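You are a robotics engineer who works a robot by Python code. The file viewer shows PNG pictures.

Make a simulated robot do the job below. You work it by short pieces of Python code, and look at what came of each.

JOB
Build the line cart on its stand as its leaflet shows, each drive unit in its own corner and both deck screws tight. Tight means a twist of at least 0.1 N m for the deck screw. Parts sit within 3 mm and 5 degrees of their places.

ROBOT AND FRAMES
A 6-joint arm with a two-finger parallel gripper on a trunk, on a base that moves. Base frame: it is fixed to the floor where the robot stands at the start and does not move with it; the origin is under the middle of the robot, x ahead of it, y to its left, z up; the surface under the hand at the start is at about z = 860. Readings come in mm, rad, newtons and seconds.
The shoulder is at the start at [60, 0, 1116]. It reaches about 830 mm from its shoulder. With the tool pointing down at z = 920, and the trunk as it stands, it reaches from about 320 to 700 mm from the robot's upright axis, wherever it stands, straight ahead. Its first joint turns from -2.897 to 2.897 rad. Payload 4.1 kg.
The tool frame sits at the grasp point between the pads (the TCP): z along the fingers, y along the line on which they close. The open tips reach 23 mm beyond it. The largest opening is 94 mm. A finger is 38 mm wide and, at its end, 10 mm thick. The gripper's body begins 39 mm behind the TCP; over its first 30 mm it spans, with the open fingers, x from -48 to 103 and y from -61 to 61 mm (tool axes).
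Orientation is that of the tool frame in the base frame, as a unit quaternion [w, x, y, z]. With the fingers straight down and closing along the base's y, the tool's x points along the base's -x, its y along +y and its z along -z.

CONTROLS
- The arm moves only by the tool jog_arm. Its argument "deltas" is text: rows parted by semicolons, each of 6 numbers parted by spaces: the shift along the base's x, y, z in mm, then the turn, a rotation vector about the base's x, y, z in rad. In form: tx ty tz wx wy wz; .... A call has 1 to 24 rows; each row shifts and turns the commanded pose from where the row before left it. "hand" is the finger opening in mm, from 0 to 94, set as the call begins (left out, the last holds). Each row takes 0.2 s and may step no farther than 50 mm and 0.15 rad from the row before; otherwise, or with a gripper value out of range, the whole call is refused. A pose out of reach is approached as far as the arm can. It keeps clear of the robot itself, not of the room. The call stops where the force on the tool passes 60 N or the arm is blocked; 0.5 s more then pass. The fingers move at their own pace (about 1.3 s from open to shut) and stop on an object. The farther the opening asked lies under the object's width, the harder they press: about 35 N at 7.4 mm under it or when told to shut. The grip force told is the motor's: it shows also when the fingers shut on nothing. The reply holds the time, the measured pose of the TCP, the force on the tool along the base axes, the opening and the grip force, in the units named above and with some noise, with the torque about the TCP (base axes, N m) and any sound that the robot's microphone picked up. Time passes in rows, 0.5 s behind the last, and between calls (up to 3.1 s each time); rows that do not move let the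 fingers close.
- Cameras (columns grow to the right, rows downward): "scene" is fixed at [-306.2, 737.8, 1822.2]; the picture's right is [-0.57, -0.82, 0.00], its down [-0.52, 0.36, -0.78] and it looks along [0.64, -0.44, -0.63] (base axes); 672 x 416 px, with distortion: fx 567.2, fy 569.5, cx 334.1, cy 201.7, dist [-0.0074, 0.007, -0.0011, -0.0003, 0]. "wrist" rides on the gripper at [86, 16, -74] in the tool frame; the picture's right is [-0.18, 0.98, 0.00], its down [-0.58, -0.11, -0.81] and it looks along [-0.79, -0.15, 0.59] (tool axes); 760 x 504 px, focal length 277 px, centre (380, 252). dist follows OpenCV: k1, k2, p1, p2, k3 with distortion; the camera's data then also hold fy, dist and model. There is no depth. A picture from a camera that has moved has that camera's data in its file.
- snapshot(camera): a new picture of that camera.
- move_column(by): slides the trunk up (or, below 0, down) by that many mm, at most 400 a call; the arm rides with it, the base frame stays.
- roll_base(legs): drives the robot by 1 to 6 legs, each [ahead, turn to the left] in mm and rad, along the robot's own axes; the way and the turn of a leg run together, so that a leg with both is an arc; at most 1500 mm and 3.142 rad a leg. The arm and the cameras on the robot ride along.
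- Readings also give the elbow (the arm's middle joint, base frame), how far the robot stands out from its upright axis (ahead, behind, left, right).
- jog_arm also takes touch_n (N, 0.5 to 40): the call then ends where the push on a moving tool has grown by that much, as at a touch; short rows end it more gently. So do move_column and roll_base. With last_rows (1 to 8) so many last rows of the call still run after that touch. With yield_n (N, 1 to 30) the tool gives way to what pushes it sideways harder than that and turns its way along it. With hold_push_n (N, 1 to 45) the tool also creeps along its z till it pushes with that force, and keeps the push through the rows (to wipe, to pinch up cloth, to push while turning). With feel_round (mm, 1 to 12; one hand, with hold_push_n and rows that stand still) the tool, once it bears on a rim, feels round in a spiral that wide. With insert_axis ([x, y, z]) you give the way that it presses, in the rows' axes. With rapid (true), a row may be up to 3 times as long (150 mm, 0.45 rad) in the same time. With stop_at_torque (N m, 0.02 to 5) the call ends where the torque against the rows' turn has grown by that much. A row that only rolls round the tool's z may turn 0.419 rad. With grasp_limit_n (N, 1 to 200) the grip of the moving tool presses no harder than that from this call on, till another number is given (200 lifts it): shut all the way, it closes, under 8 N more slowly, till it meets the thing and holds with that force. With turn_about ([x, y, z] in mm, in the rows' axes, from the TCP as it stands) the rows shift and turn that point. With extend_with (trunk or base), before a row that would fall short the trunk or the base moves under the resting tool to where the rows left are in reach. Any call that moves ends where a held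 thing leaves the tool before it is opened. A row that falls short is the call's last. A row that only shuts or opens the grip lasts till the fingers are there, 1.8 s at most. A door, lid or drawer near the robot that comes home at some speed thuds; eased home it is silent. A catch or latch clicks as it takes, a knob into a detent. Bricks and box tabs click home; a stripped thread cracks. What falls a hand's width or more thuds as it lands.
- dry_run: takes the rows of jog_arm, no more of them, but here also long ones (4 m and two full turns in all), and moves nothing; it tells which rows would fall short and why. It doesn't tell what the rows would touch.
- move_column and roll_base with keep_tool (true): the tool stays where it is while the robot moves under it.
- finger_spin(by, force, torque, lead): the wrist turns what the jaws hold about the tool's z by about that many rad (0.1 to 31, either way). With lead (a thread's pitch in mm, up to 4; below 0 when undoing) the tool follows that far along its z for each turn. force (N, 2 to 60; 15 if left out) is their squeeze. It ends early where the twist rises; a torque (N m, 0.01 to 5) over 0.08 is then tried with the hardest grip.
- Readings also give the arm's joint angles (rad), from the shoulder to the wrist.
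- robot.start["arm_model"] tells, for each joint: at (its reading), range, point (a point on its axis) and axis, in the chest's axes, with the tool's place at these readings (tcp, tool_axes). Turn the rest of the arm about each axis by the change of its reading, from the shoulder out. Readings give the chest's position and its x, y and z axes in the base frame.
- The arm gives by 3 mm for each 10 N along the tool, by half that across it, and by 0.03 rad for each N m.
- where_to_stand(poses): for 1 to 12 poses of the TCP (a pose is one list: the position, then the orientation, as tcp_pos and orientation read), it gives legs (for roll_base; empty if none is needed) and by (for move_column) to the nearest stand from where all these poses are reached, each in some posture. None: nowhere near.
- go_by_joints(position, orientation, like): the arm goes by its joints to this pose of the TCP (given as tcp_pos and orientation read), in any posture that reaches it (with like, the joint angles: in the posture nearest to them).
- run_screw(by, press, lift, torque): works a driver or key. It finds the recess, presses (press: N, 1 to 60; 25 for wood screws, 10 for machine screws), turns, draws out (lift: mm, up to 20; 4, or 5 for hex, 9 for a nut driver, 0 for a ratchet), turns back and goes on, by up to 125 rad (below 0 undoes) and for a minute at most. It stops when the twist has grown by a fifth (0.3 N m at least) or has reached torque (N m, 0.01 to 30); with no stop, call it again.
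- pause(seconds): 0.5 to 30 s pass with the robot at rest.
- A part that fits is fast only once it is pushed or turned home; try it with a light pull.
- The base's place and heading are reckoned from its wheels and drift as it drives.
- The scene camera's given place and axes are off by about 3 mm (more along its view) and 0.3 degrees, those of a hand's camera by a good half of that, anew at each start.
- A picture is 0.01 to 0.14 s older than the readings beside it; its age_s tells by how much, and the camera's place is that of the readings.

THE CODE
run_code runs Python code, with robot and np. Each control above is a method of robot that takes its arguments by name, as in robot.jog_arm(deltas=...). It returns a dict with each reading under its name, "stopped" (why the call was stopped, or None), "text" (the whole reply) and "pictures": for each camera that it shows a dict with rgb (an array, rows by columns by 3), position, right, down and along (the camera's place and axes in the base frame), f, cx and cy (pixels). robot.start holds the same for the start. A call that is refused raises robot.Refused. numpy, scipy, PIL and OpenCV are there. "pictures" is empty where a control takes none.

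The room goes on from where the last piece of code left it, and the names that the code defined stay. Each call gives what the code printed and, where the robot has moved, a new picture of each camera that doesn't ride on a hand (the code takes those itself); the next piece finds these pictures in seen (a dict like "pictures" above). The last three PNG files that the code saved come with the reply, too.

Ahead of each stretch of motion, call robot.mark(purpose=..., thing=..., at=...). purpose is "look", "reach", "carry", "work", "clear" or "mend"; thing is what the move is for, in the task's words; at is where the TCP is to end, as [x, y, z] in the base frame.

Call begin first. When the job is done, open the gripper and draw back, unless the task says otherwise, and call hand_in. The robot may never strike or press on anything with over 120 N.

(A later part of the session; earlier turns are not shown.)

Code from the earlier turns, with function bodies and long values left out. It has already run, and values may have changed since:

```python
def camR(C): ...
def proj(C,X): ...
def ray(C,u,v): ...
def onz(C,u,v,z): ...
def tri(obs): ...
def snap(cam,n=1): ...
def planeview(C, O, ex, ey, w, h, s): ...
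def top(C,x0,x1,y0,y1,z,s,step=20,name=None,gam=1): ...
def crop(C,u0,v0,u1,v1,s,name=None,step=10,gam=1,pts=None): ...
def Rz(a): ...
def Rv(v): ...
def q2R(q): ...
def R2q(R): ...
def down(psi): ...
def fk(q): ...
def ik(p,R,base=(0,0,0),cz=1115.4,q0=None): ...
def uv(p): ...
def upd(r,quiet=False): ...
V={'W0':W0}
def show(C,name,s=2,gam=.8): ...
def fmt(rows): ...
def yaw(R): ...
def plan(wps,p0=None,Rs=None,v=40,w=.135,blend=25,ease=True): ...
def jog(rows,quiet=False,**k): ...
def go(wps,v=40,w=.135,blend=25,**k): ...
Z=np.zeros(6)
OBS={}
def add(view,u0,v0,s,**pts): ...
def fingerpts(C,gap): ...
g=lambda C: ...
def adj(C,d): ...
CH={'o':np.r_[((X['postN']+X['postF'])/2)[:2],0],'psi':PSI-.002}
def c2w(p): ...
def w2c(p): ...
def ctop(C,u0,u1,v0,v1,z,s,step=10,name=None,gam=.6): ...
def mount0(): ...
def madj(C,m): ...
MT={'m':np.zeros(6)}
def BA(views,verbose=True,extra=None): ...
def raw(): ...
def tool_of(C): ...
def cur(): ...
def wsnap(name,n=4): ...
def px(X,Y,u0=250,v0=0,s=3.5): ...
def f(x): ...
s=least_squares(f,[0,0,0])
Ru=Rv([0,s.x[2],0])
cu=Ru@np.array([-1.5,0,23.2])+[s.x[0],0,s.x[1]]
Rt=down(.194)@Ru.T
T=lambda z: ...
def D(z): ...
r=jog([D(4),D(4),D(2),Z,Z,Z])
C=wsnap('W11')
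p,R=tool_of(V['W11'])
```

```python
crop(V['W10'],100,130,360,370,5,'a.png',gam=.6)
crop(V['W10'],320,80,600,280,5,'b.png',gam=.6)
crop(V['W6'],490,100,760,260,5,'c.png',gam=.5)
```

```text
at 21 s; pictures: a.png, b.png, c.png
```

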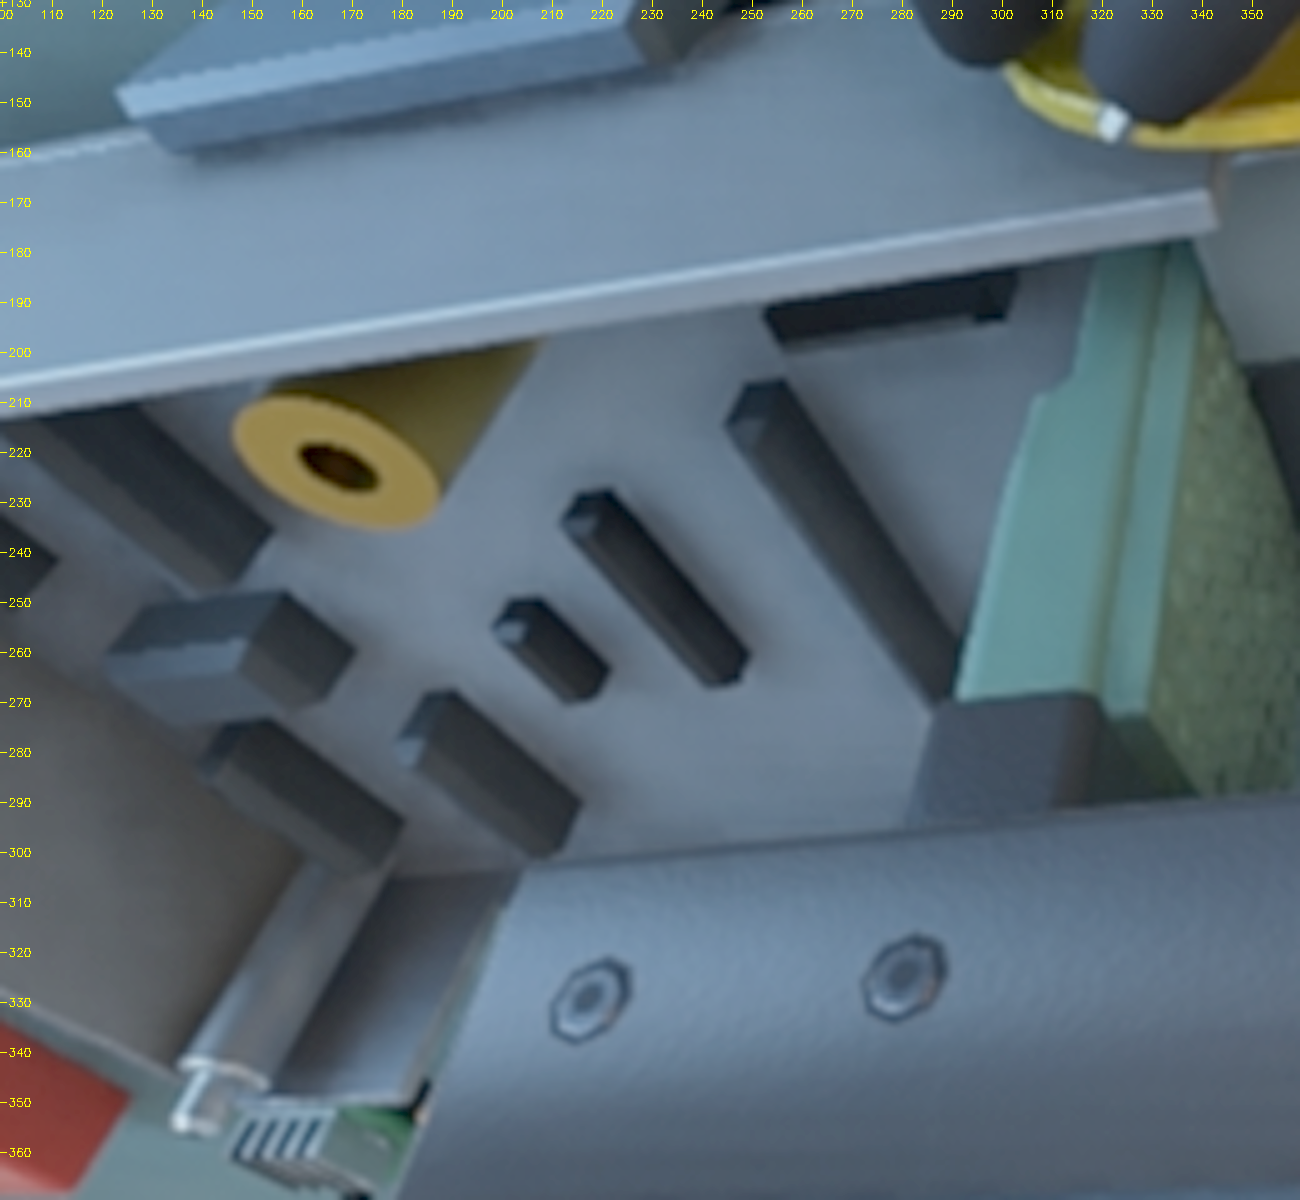

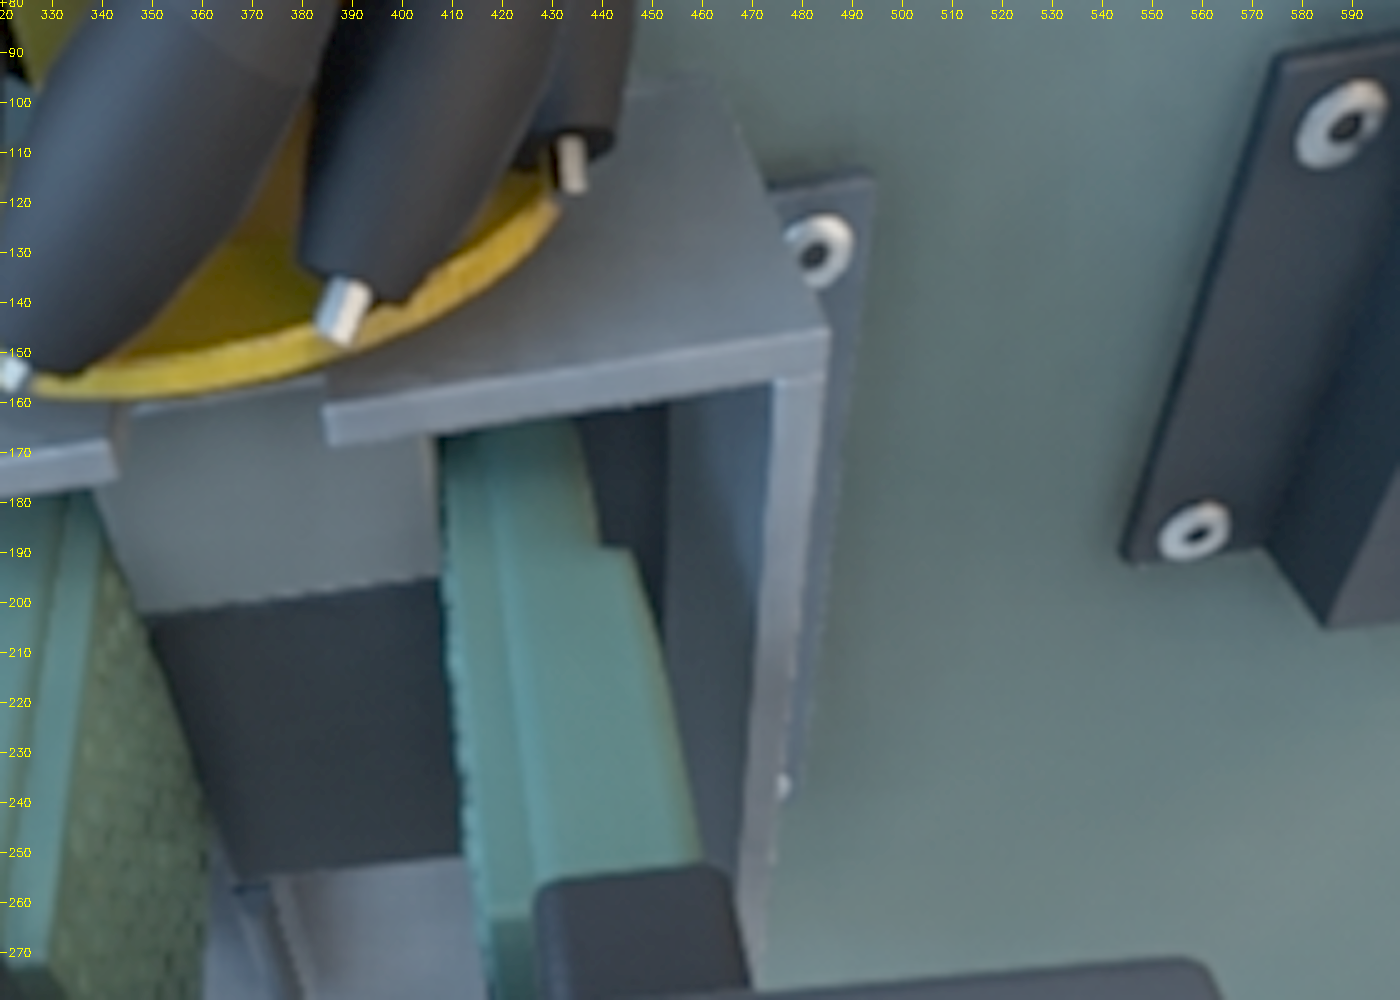

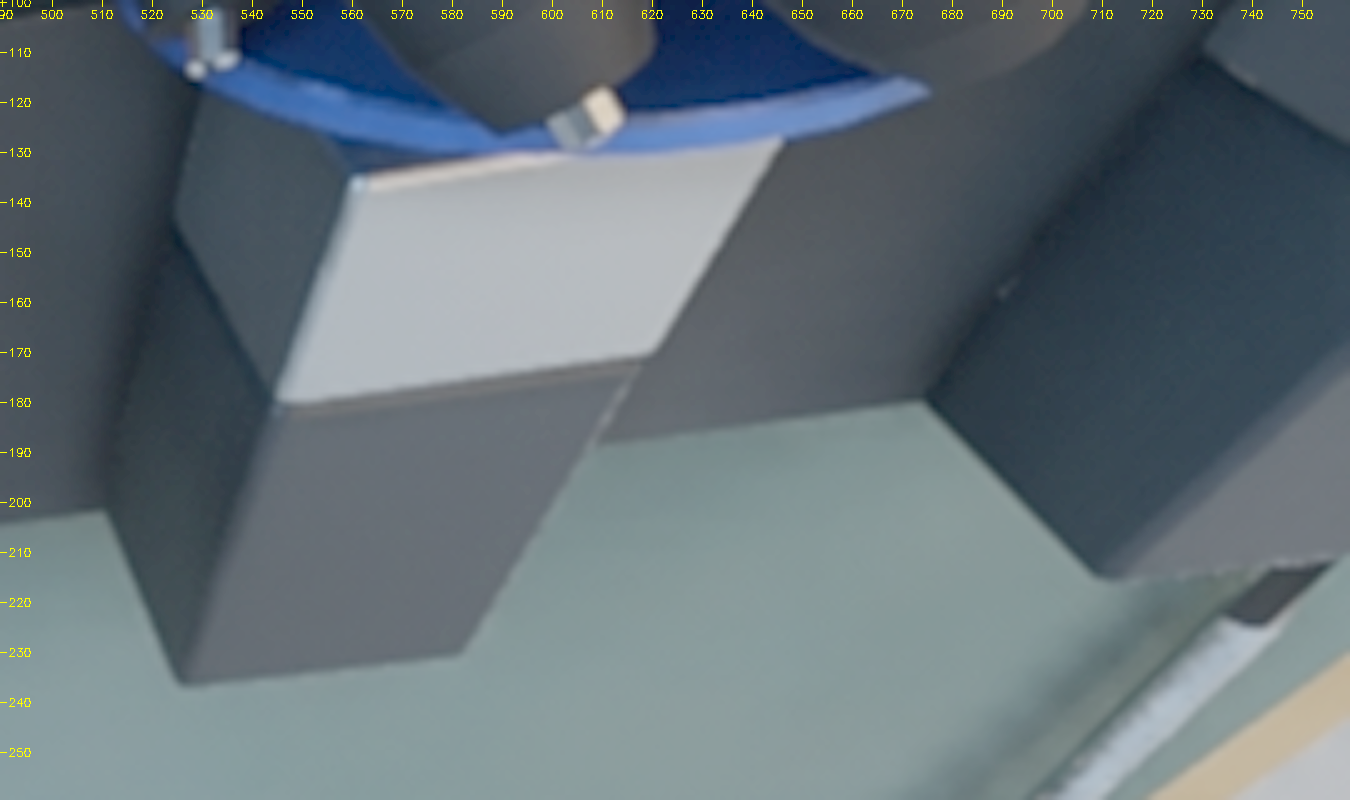

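```python
add('W10',100,130,5,postN=(338,467),pinR=(197,1124),bR1=(284,589),bR2=(357,650),hl1=(612,488),hl2=(750,653),hs1=(540,596),hs2=(611,667),br1=(784,377),fr1=(457,688),fr2=(583,802))
add('W4',100,40,5,bR1=(134,661),bR2=(194,715),hl1=(349,567),hl2=(482,714),hs1=(319,664),hs2=(383,732),br1=(448,473),fr1=(272,751),fr2=(389,857))
add('W3',150,20,6,bR1=(726,765),bR2=(769,832),hl1=(1028,638),hl2=(1102,827),hs1=(940,762),hs2=(978,850),br1=(1191,511),fr1=(839,877))
add('W10',320,80,5,nnR=(118,479),nnL=(328,446),NL=(830,326),ssN=(813,256),rsN=(1346,127),rsF=(1197,535),NLb=(714,70))
add('W6',490,100,5,B1a=(349,177),B1c=(656,352),B1d=(274,406),B1e=(179,688),B1f=(463,654),B1g=(174,224))
add('W6',0,0,2,B2c=(487,444),B2d=(388,465),B2e=(471,541),B2f=(557,531),ssF=(372,521),postF=(29,703))
add('W5',320,40,5,B1g=(879,277))
A,X=BA(['S0','W2','W3','W4','W5','W6','W10'])
MC=madj(mount0(),MT['m'])
def tool_ofA(C):
    R=camR(C).T@camR(MC); return np.array(C['position'])-R@MC['position'],R
p6,R6=tool_ofA(A['W6']);p,R=tool_ofA(A['W10']);print(w2c(p6),w2c(p),w2c(p+R@cu))
```

```text
mount [-1.49  0.63 -0.15] [-2.1  -0.9   3.75] g [-0.68  0.76  0.08 -8.81] cam in tool [ 87.72  16.74 -74.28] [ 87.75  15.23 -74.88] fres 2.25933343959548
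S0 [ 3.52 -4.75 -1.73] [ 2.74 -1.52 -6.84]
W2 [ 1.14 -0.15 -0.15] [ 2.27 -1.77  1.8 ]
W3 [-0.01 -0.96  0.27] [-0.08  2.75 -0.54]
W4 [-1.08  0.07  0.36] [-0.26  0.19  1.64]
W5 [ 0.09 -0.03  0.41] [-0.73 -0.77  0.43]
W6 [ 0.32  0.12 -0.16] [ 0.18  0.18 -0.05]
W10 [-0.25 -0.04 -0.29] [-0.37  0.44 -0.1 ]
postN [-53.16   0.02 923.39] [0.1, 0.1, 0.3, 0.1, 0.2]
postF [ 53.37   0.12 922.83] [0.2, 0.1, 0.4, 0.2, 0.2, 0.1]
NRtop [ -61.11 -120.18  920.74] [0.2, 0.2]
nwR [-61.92 -75.36 922.45] [0.0, 0.0]
fnR [ 64.92 -89.08 922.93] [0.1, 0.1]
fnL [ 64.15 -74.6  923.51] [0.4, 0.4]
pinR [  52.62 -110.33  930.11] [0.3, 0.6, 0.1, 0.2, 0.7]
NRb [ -64.54 -119.93  883.47] [0.2, 0.2]
pinL [ 52.97 111.58 929.65] [0.3, 0.6, 0.3, 0.3]
rsF [  3.02 181.87 865.15] [0.4, 0.3, 0.1, 0.1]
fwL [ 63.83  75.86 923.72] [0.3, 0.2]
NL [-65.19 120.47 922.97] [0.3, 0.0, 0.2]
nnL [-62.14  89.21 922.93] [0.3, 0.3, 0.2]
nnR [-62.24  75.03 923.14] [0.1, 0.1, 0.1]
rsN [-43.33 181.68 865.4 ] [0.1, 0.1, 0.1]
NLb [-64.93 120.58 881.5 ] [0.5, 1.0, 0.5, 0.8]
FL [ 61.33 120.34 923.42] [0.5, 0.5]
ssN [-39.15 134.43 865.23] [0.2, 0.1, 0.0]
ssF [ 39.25 134.5  864.69] [0.1, 0.1, 0.2]
B2a [-47.26 213.46 904.77] [0.3, 0.5, 0.2]
B2b [-47.05 239.9  904.69] [0.3, 0.2, 0.1]
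B2c [-28.59 239.8  905.03] [0.4, 0.6, 0.2, 0.4, 1.2]
B2d [-28.21 214.02 905.48] [0.6, 0.8, 0.1, 0.4, 1.3]
B2e [  5.59 214.09 905.38] [0.1, 0.2, 0.4, 1.0, 1.1]
B2f [  5.69 239.25 904.94] [0.4, 0.3, 0.2, 0.5, 0.4]
Y2a [-47.32 289.58 904.97] [0.3, 0.2]
Y2b [-47.28 315.76 904.98] [0.1, 0.0]
Y2c [-28.45 315.67 905.19] [0.1, 0.3, 0.1]
Y2d [-28.71 289.97 905.71] [0.0, 0.1, 0.0]
Y2e [  5.69 290.39 905.18] [0.1, 0.5, 0.1]
Y2f [  5.88 315.32 904.55] [0.1, 0.1, 0.1]
blkL1 [ -5.95  71.81 883.63] [0.3, 0.5, 0.2]
blkL2 [ -6.36  93.61 884.96] [0.4, 0.3, 0.1]
bnb1 [-40.03  18.34 883.01] [0.3, 0.2]
bnb2 [-39.95  42.21 884.12] [0.6, 0.4, 0.2]
bfb1 [ 36.98  18.2  883.01] [0.1, 0.1]
bfb2 [ 35.71  42.56 885.09] [0.3, 0.2, 0.2]
B1a [-47.4  365.36 905.11] [0.2, 0.2]
B1c [-28.64 391.8  905.42] [0.0, 0.0]
B1d [-28.18 365.86 904.99] [0.3, 0.2]
B1e [  5.24 366.12 905.66] [0.1, 0.1]
B1f [  4.84 390.63 905.81] [0.1, 0.1]
bR1 [ -6.03 -71.51 884.47] [0.2, 0.2, 0.1]
bR2 [  6.13 -70.67 885.06] [0.0, 0.1, 0.1]
hl1 [-15.71 -17.53 884.72] [0.0, 0.1, 0.2]
hl2 [ 16.66 -18.24 884.18] [0.3, 0.2, 0.6]
hs1 [  0.46 -38.6  884.79] [0.2, 0.2, 0.1]
hs2 [ 16.84 -39.74 883.91] [0.4, 0.3, 0.4]
br1 [-27.53  11.11 884.07] [0.1, 0.2, 0.1]
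fr1 [ 16.81 -64.   884.38] [0.2, 0.3, 0.0]
fr2 [ 46.14 -63.96 884.58] [0.0, 0.0]
B1g [-31.43 364.07 884.96] [0.3, 0.3]
[-20.18 301.48 914.32] [-30.76  82.7  920.95] [-33.14  82.72 897.85]
at 21 s; pictures: none, as the robot has not moved
```

```python
def onplane(C,u,v,axis,val):
    o,d=ray(C,u,v); o2=w2c(o); d2=Rz(-CH['psi'])@d; return o2+d2*(val-o2[axis])/d2[axis]
print(onplane(A['W6'],*OBS['B1g']['W6'],0,-28.4))
print(onplane(A['W5'],*OBS['B1g']['W5'],0,-28.4))
print(onplane(A['W4'],*px(932,276,380,0,5),1,289.8))
print(onplane(A['W3'],*px(296,262,580,0,7),1,213.7))
print(onplane(A['W5'],*px(1354,182,0,100,5),1,239.8))
# unit top in W10, by its edges
for z in (910.4,911.8):
    print(z,[w2c(onz(A['W10'],*px(a,b,320,80,5),z)) for a,b in [(140,616),(432,579),(135,408),(320,378),(238,880)]])
```

```text
[-28.4  365.86 880.85]
[-28.4  366.05 878.96]
[-29.24 289.8  879.97]
[-29.02 213.7  879.81]
[-28.73 239.8  881.05]
910.4 [array([-40.93,  69.45, 910.4 ]), array([-40.66,  94.22, 910.4 ]), array([-59.93,  74.28, 910.4 ]), array([-59.98,  88.19, 910.4 ]), array([ -5.63,  70.26, 910.4 ])]
911.8 [array([-42.01,  69.88, 911.8 ]), array([-41.74,  94.27, 911.8 ]), array([-60.73,  74.64, 911.8 ]), array([-60.77,  88.33, 911.8 ]), array([ -7.25,  70.68, 911.8 ])]
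at 21 s; pictures: none, as the robot has not moved
```

```python
sh=Rz(CH['psi'])@np.array([-.3,.5,0])
r=jog([np.r_[sh[:2],-3,0,0,0],D(-3),D(-3),D(-2),D(-2),D(-2),Z,Z])
print(r['text'])
C=wsnap('W12');show(C,'a.png')
p,R=tool_of(V['W12']);print(w2c(p+R@cu))
```

```text
t 22.6 p [511.3, 170.3, 921.5] ypr [0.19, 0.078, 0.001] F [-5.2, -2.3, 30.8] M [-0.03, -0.33, -0.04] gap 25.7 gf 35.0 stop None
    {'mean force': [-5.59, -2.69, 31.81], "joints allow a turn about the tool's z of": [2.618, -3.142]}
t: 22.6
tcp_pos: [511.3, 170.3, 921.5]
orientation: [-0.039, -0.095, 0.995, -0.003]
contact_force: [-5.2, -2.3, 30.8]
mean force: [-5.59, -2.69, 31.81]
moment: [-0.03, -0.33, -0.04]
finger_gap: 25.7
gripper_force: 35.0
joint angles: [-0.504, 0.463, 0.0, 2.201, 0.049, 0.555, 0.269]
elbow: [364.1, 81.8, 1377.9]
joints allow a turn about the tool's z of: [2.618, -3.142]
trunk travel left (down, up): [-546.0, 44.0]
robot x, y, heading: [149.7, 0.8, -0.003]
stands out: [428.0, 255.0, 275.0, 268.0]
chest position: [151.2, -0.7, 1116.9]
chest axes: [[1.0, -0.002, 0.0018], [0.002, 1.0, 0.0007], [-0.0018, -0.0007, 1.0]]
W12 tool [512.21 169.3  920.97] ch [-30.74  81.93 920.97] ypr [192.22  81.     1.31]
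[-33.12  81.96 897.87]
at 23 s; pictures: scene, a.png
```

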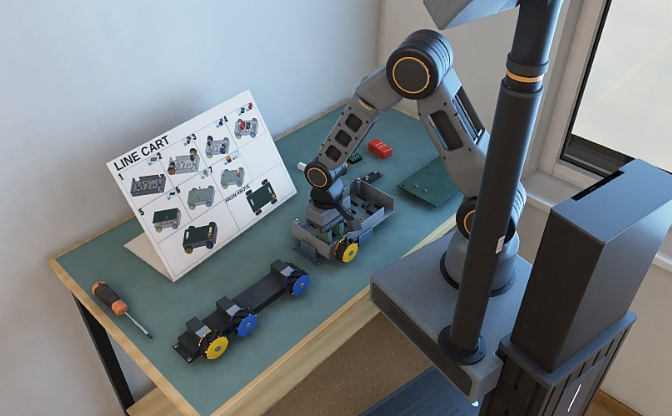

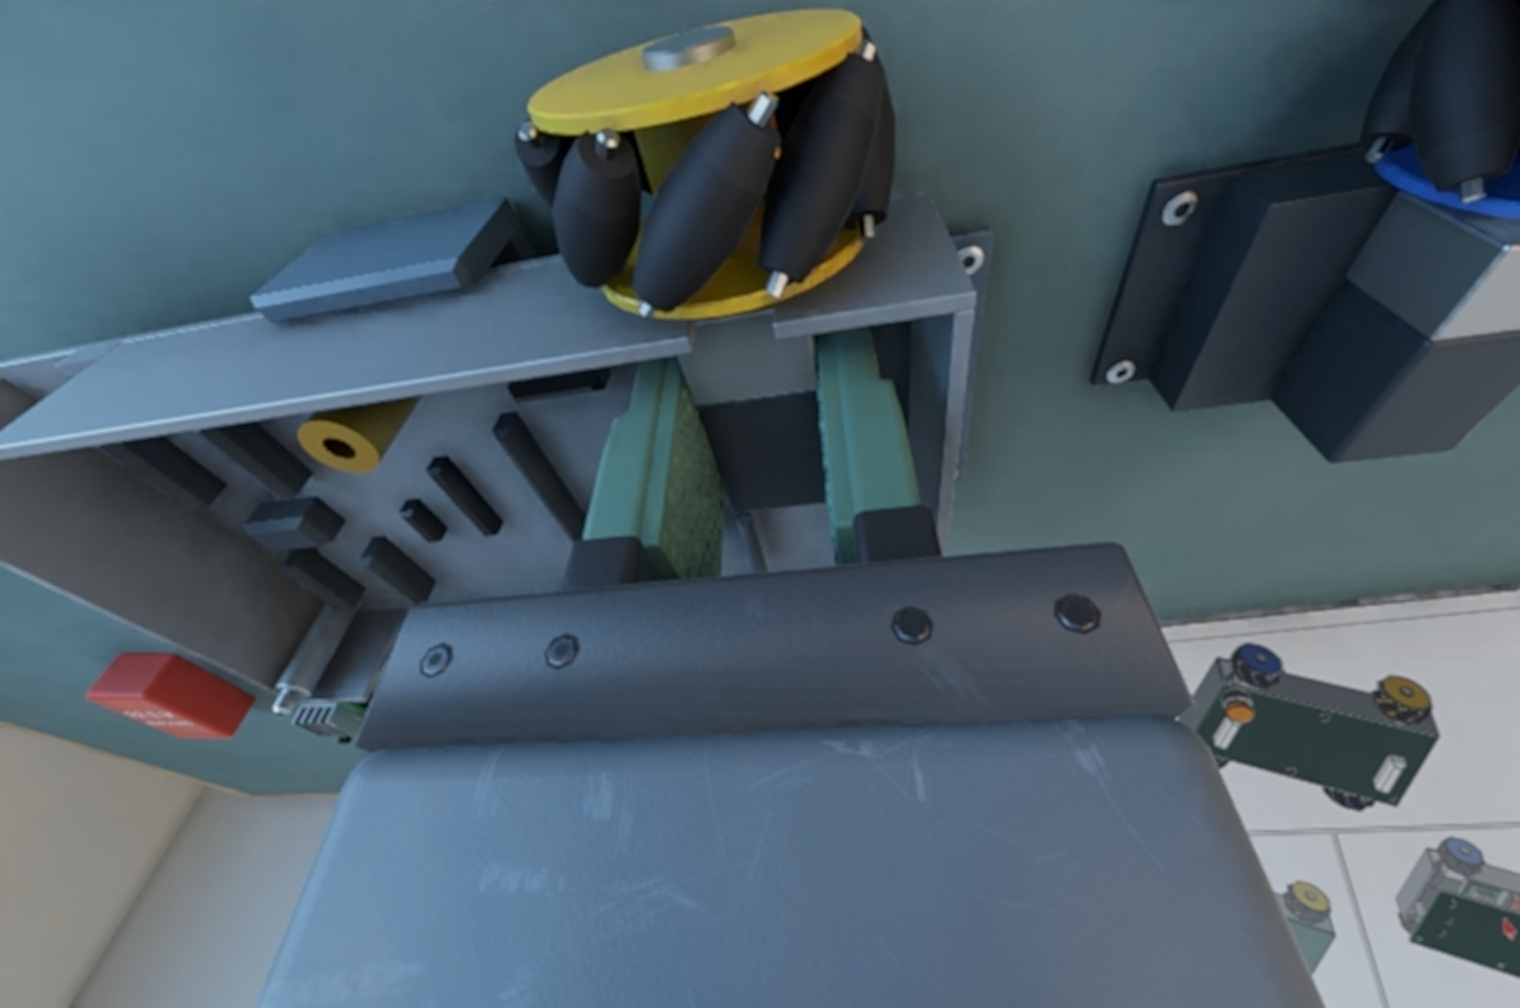

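```python
r=jog([D(5),D(5),D(4.2),Z,Z,Z])
C=wsnap('W13');show(C,'a.png')
p,R=tool_of(V['W13']);print(w2c(p+R@cu))
```

```text
t 23.9 p [511.5, 170.9, 923.7] ypr [0.193, 0.092, 0.001] F [-0.9, -0.3, -2.0] M [-0.04, -0.04, 0.02] gap 25.7 gf 34.4 stop None
    {'mean force': [0.05, -0.7, -2.14], "joints allow a turn about the tool's z of": [2.618, -3.142]}
W13 tool [510.85 170.71 922.81] ch [-31.81  83.57 922.81] ypr [193.17  94.62   1.66]
[-34.51  83.61 899.75]
at 24 s; pictures: scene, a.png
```

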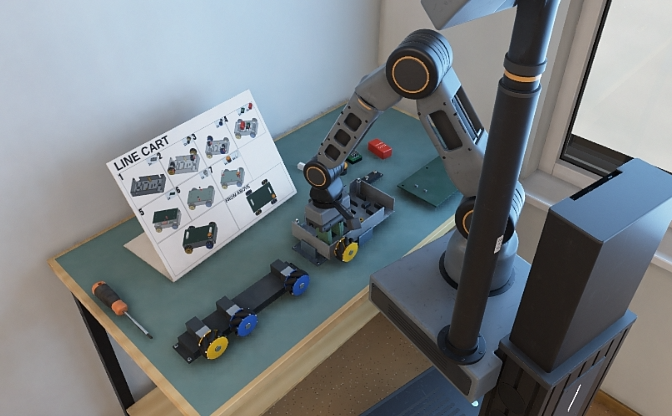

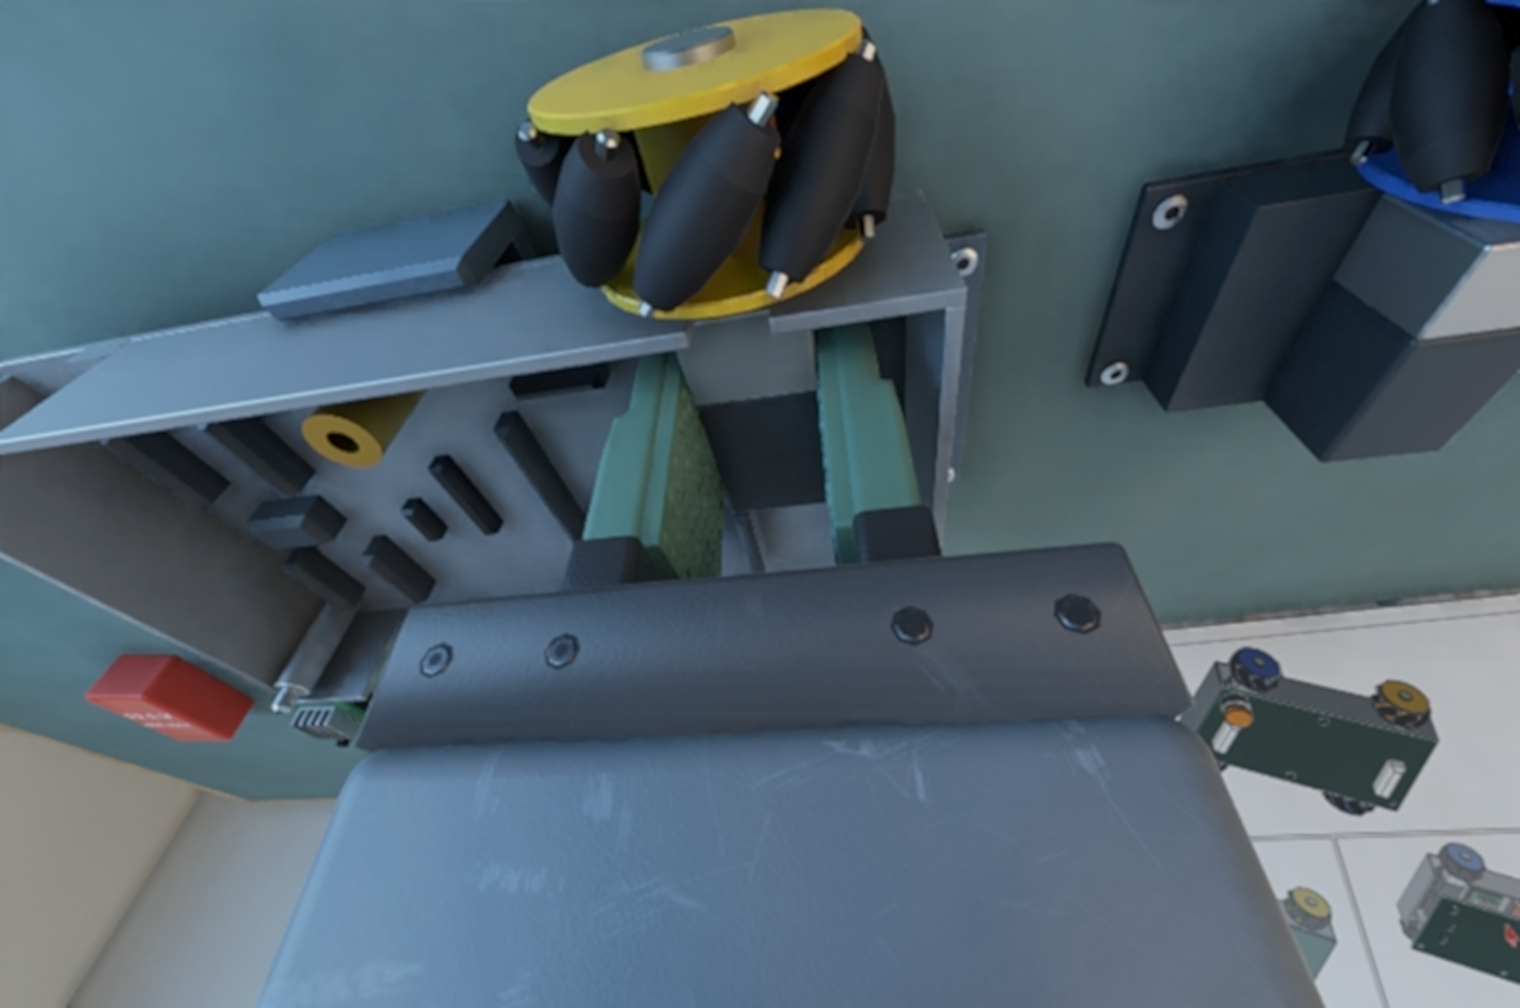

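```python
C=A['W10']
crop(C,110,235,230,315,12,'a.png',gam=.5,pts=[c2w([16.8,v,z]) for v in (-64,-68.5) for z in (884.4,890,894,896)]+[c2w([-6,v,z]) for v in (-71.5,-93.5) for z in (884.4,890,894,896)])
for a,b in [(432,738),(405,765),(397,742)]: print(onplane(C,*px(a,b,100,130,5),0,16.8))
crop(A['W4'],225,85,315,175,12,'b.png',gam=.5,pts=[c2w([-46,v,z]) for v in (64,68.5) for z in (884.4,890,894,896)]+[c2w([-6,v,z]) for v in (71.7,93.5) for z in (884.4,890,894,896)])
p,R=tool_ofA(A['W10']);print([w2c(p+R@np.array([x,13,23.1])) for x in (-19,19)])
```

```text
[ 16.8  -63.15 893.1 ]
[ 16.8  -65.01 897.39]
[ 16.8  -68.6  893.16]
[array([-13.72,  95.75, 896.39]), array([-51.59,  95.69, 899.47])]
at 24 s; pictures: a.png, b.png
```

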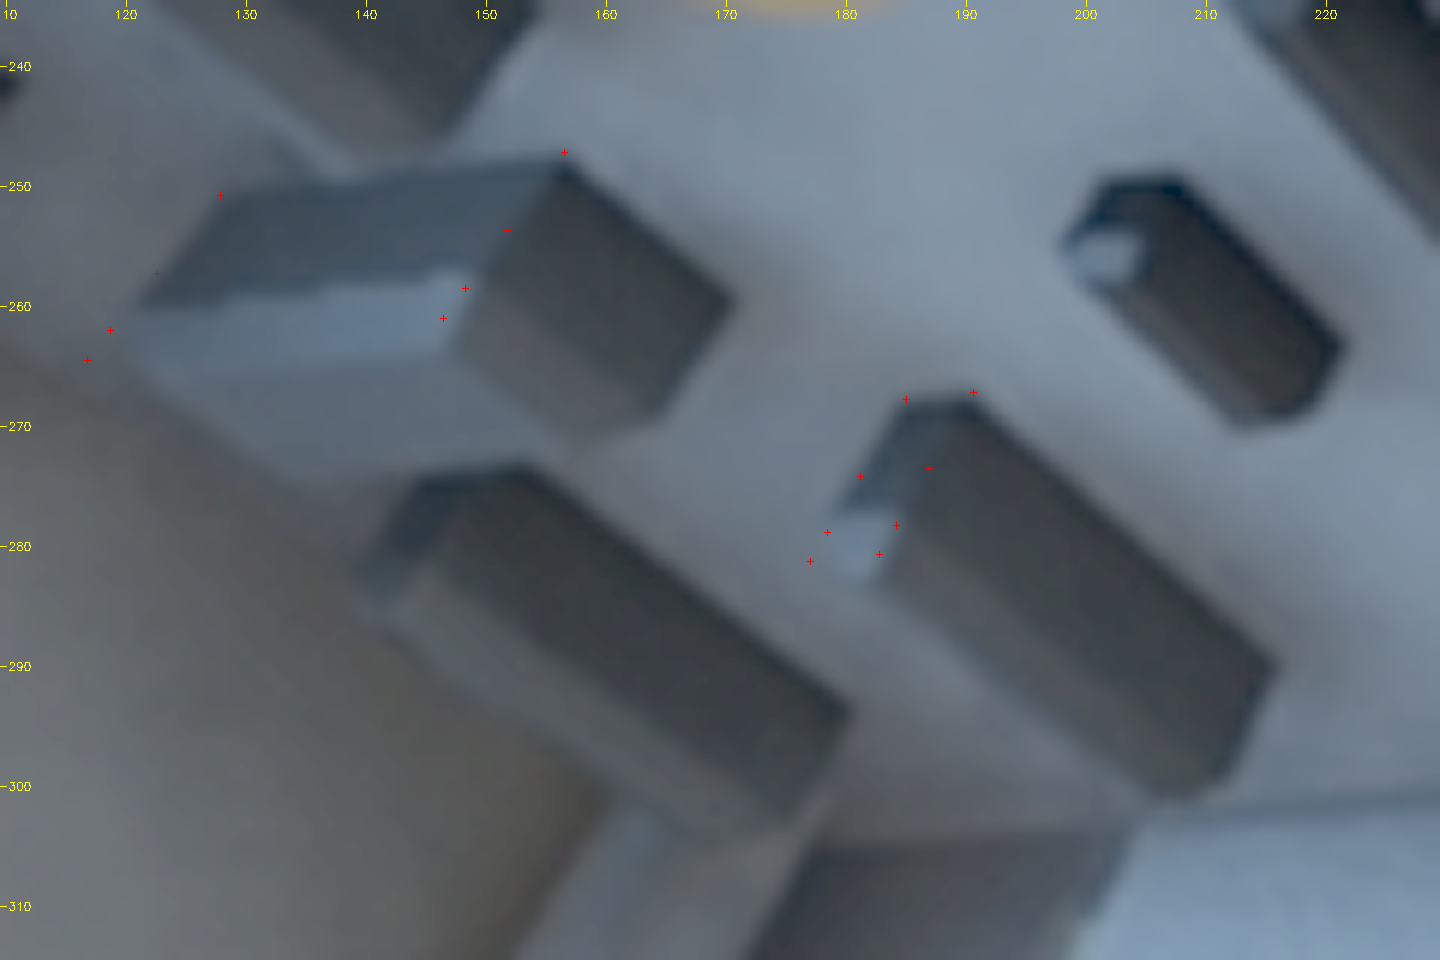

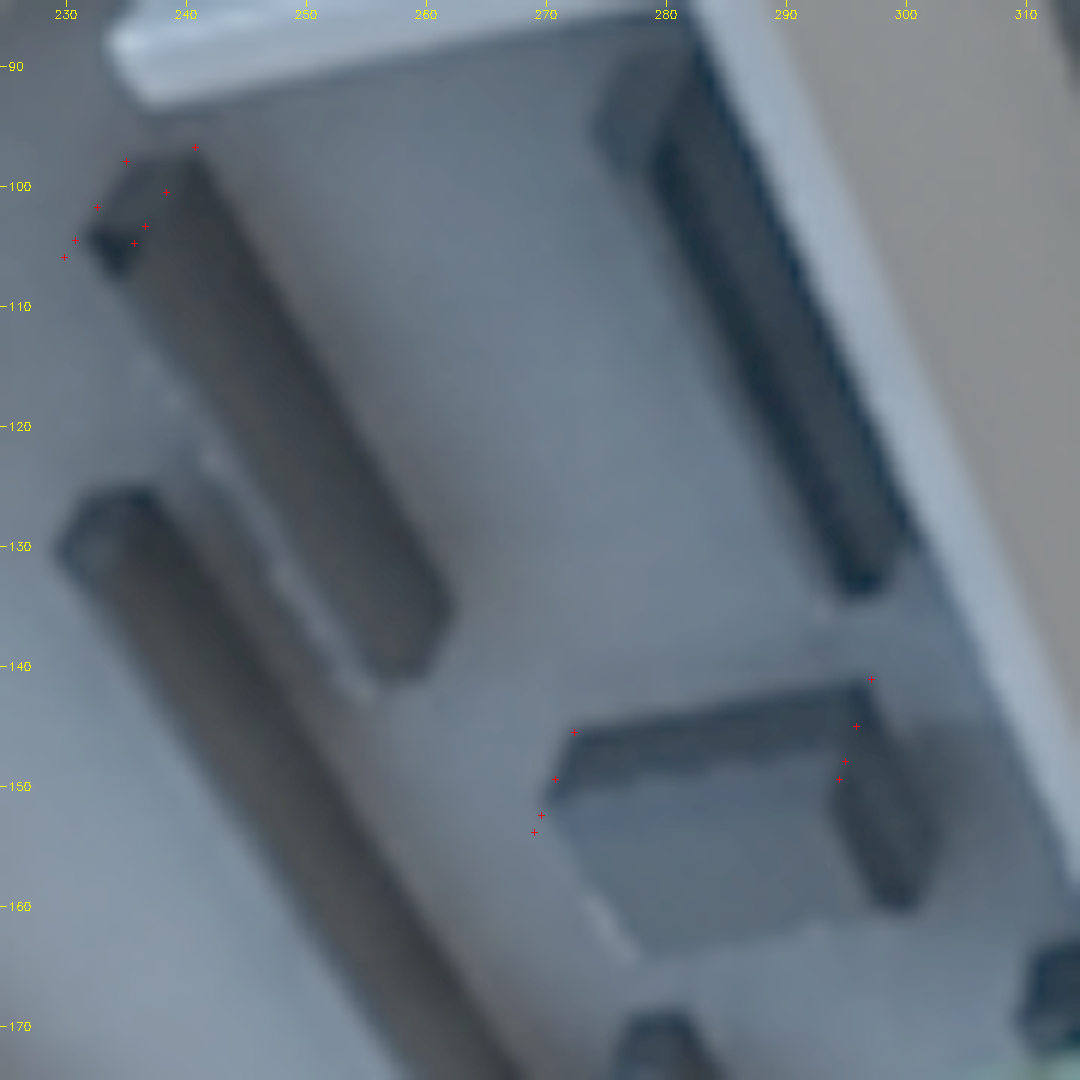

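```python
robot.mark(purpose='mend',thing='yellow drive unit',at=c2w([-34,82.5,923]).round(1).tolist())
jog([D(-2)])
jog([Z],hand=33)
go([(c2w([-34,82.5,923.2]),down(.194))],v=3,w=.05)
jog([Z],hand=0)
C=wsnap('W14');show(C,'a.png')
robot.mark(purpose='work',thing='yellow drive unit',at=c2w([-34,82.5,922]).round(1).tolist())
r=jog([D(-2)]*4+[Z,Z])
C=wsnap('W15');show(C,'b.png')
```

```text
t 24.4 p [511.0, 170.6, 921.6] ypr [0.193, 0.092, 0.001] F [-0.3, 0.0, -0.9] M [-0.01, -0.04, -0.03] gap 25.7 gf 35.1 stop None
    {"joints allow a turn about the tool's z of": [2.618, -3.142]}
t 25.2 p [511.1, 170.7, 921.8] ypr [0.193, 0.093, -0.001] F [0.0, -1.0, 0.3] M [0.03, 0.01, 0.07] gap 32.9 gf 0.1 stop None
    {'mean force': [-0.23, -0.16, -0.63], "joints allow a turn about the tool's z of": [2.618, -3.142]}
t 26.1 p [508.9, 170.1, 923.6] ypr [0.192, -0.0, 0.002] F [-0.3, -1.1, -0.4] M [-0.01, 0.01, -0.02] gap 32.9 gf 0.0 stop None
    {"joints allow a turn about the tool's z of": [2.618, -3.316]}
t 26.8 p [508.8, 170.0, 923.7] ypr [0.192, -0.0, 0.004] F [0.1, -1.3, 0.0] M [0.01, 0.02, -0.04] gap 25.7 gf 35.3 stop None
    {'mean force': [-0.19, -0.25, 0.03], "joints allow a turn about the tool's z of": [2.618, -3.316]}
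W14 tool [508.82 169.65 922.99] ch [-34.01  82.92 922.99] ypr [192.7    0.63   4.94]
t 28.1 p [508.8, 170.0, 923.7] ypr [0.192, -0.0, 0.004] F [1.0, 0.1, 22.5] M [-0.09, 0.16, -0.01] gap 25.7 gf 35.5 stop None
    {'mean force': [-0.87, 0.23, 22.65], "joints allow a turn about the tool's z of": [2.618, -3.316]}
W15 tool [508.83 169.61 923.05] ch [-34.01  82.88 923.05] ypr [192.68   0.32   5.31]
at 28 s; pictures: scene, a.png, b.png
```

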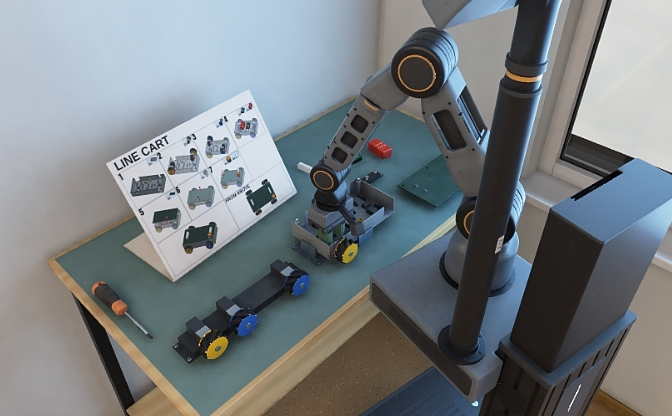

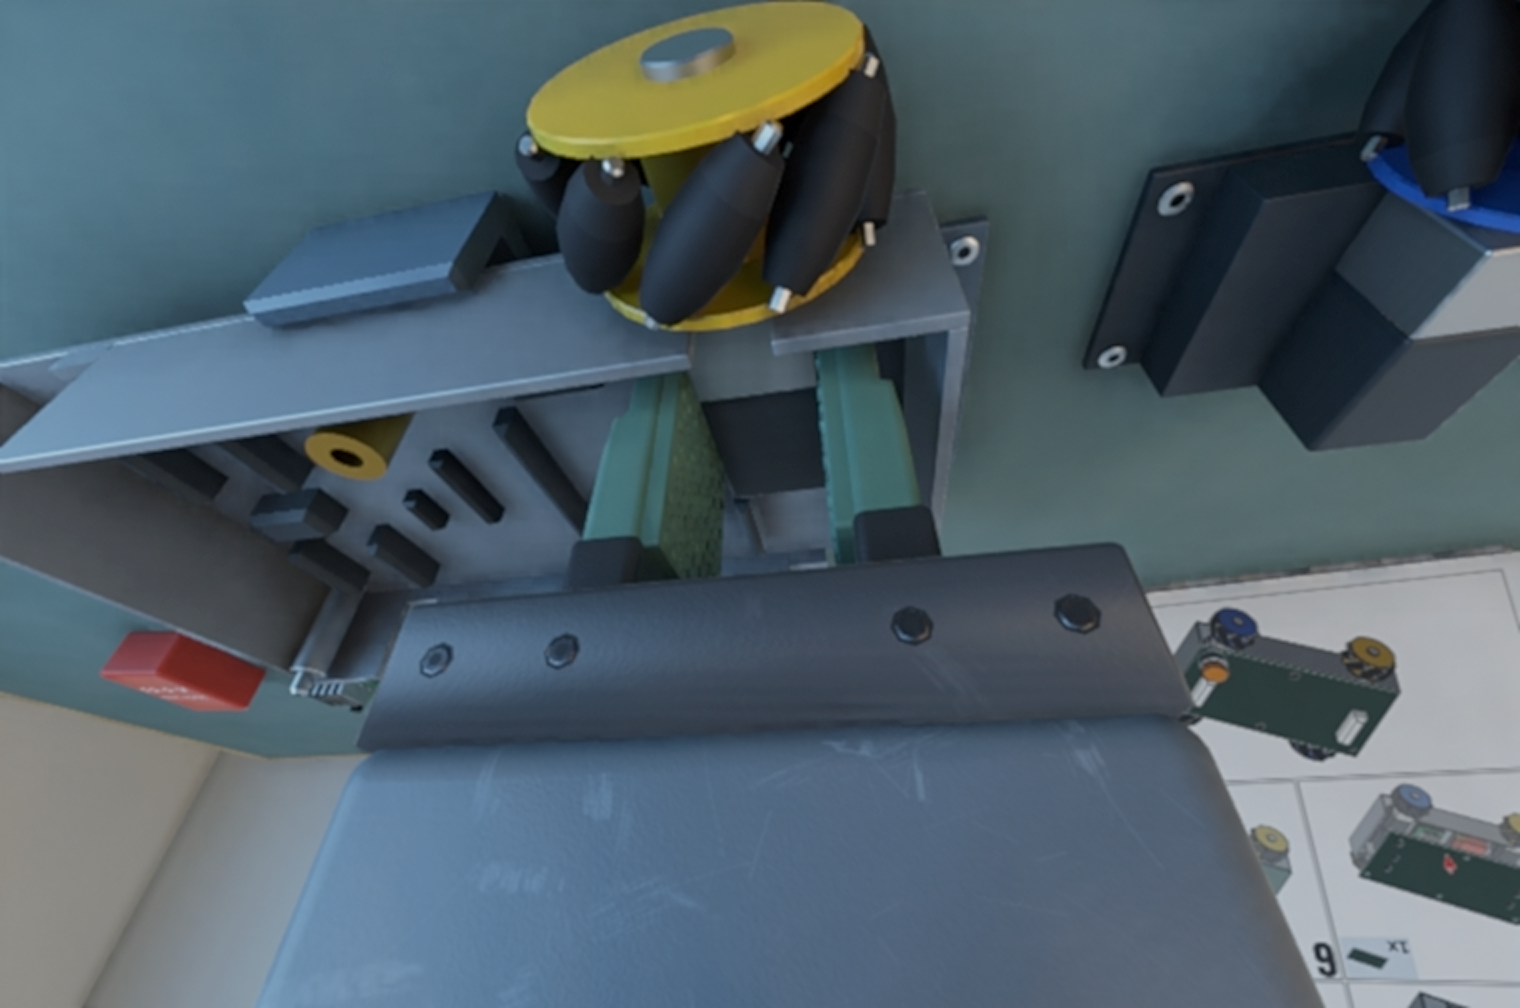

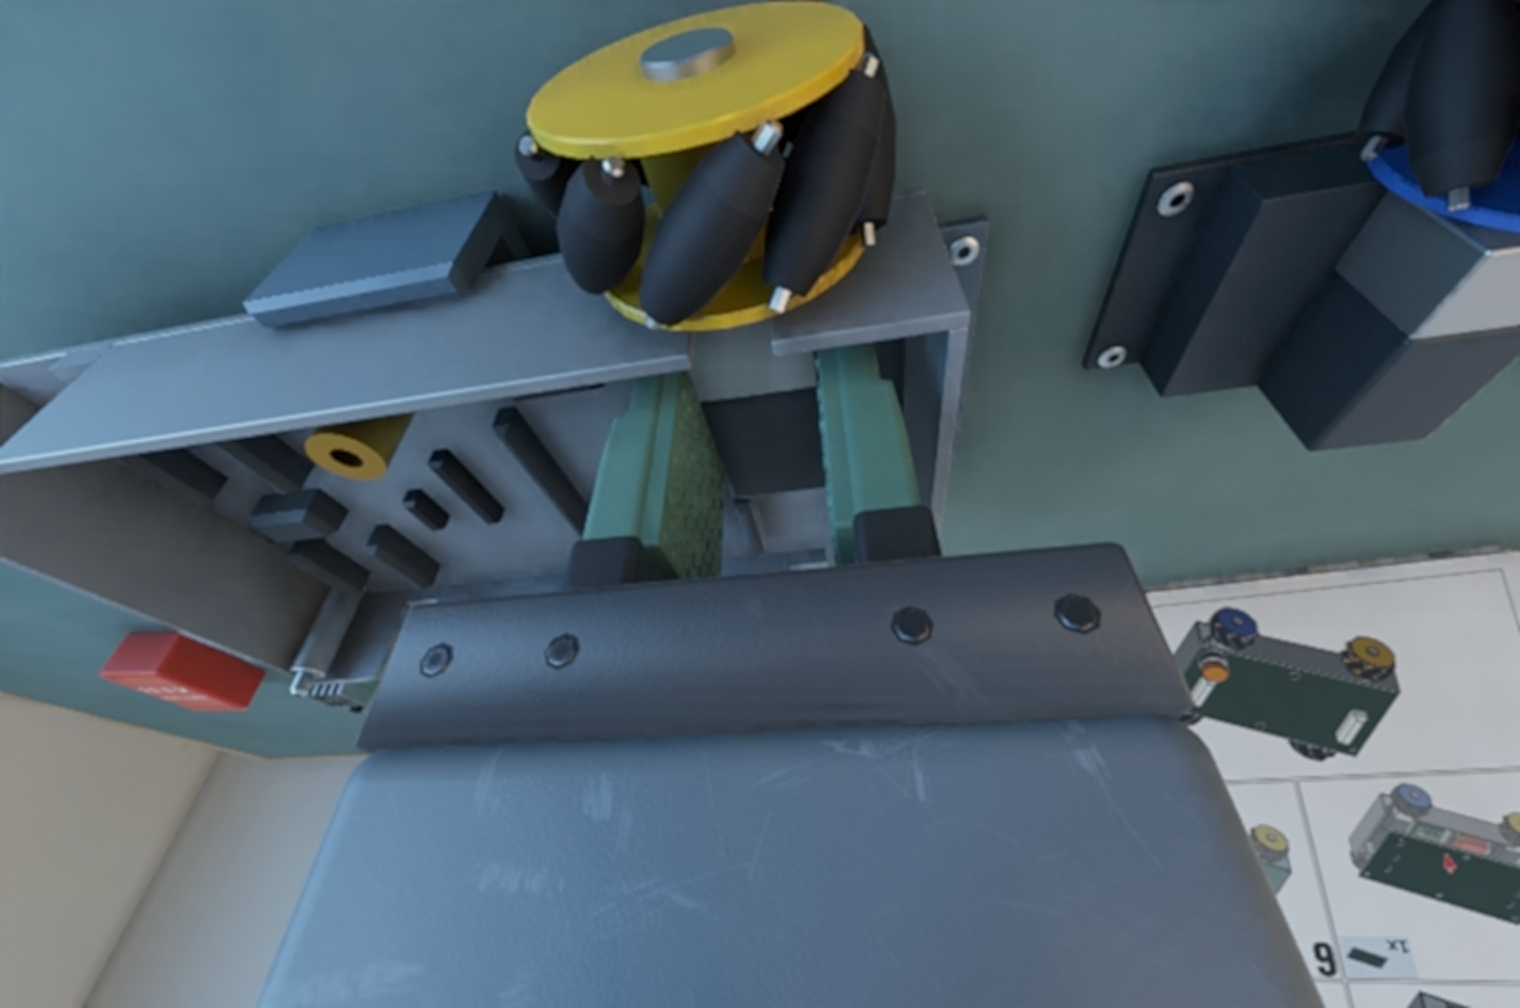

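```python
r=jog([D(4),D(4),D(2.2),Z,Z,Z])
C=wsnap('W16');show(C,'a.png')
C=madj(V['W15'],MT['m'])
for z in (909,910.4,912): print(z,[w2c(onz(C,a/2-.5,b/2-.5,z)) for a,b in [(700,403),(816,389),(735,496),(825,487)]])
```

```text
t 29.4 p [507.9, 168.7, 922.9] ypr [0.192, -0.0, 0.002] F [1.3, 1.0, -2.1] M [-0.02, -0.02, 0.04] gap 25.7 gf 35.5 stop None
    {'mean force': [0.5, 0.32, -2.05], "joints allow a turn about the tool's z of": [2.618, -3.316]}
W16 tool [508.67 169.56 922.78] ch [-34.17  82.87 922.78] ypr [193.1   -2.     4.24]
909 [array([-41.87,  69.88, 909.  ]), array([-41.23,  94.96, 909.  ]), array([ -8.02,  70.12, 909.  ]), array([ -7.46,  93.88, 909.  ])]
910.4 [array([-43.13,  70.31, 910.4 ]), array([-42.49,  95.  , 910.4 ]), array([ -9.81,  70.55, 910.4 ]), array([ -9.26,  93.93, 910.4 ])]
912 [array([-44.57,  70.81, 912.  ]), array([-43.94,  95.05, 912.  ]), array([-11.86,  71.04, 912.  ]), array([-11.31,  94.  , 912.  ])]
at 29 s; pictures: scene, a.png
```

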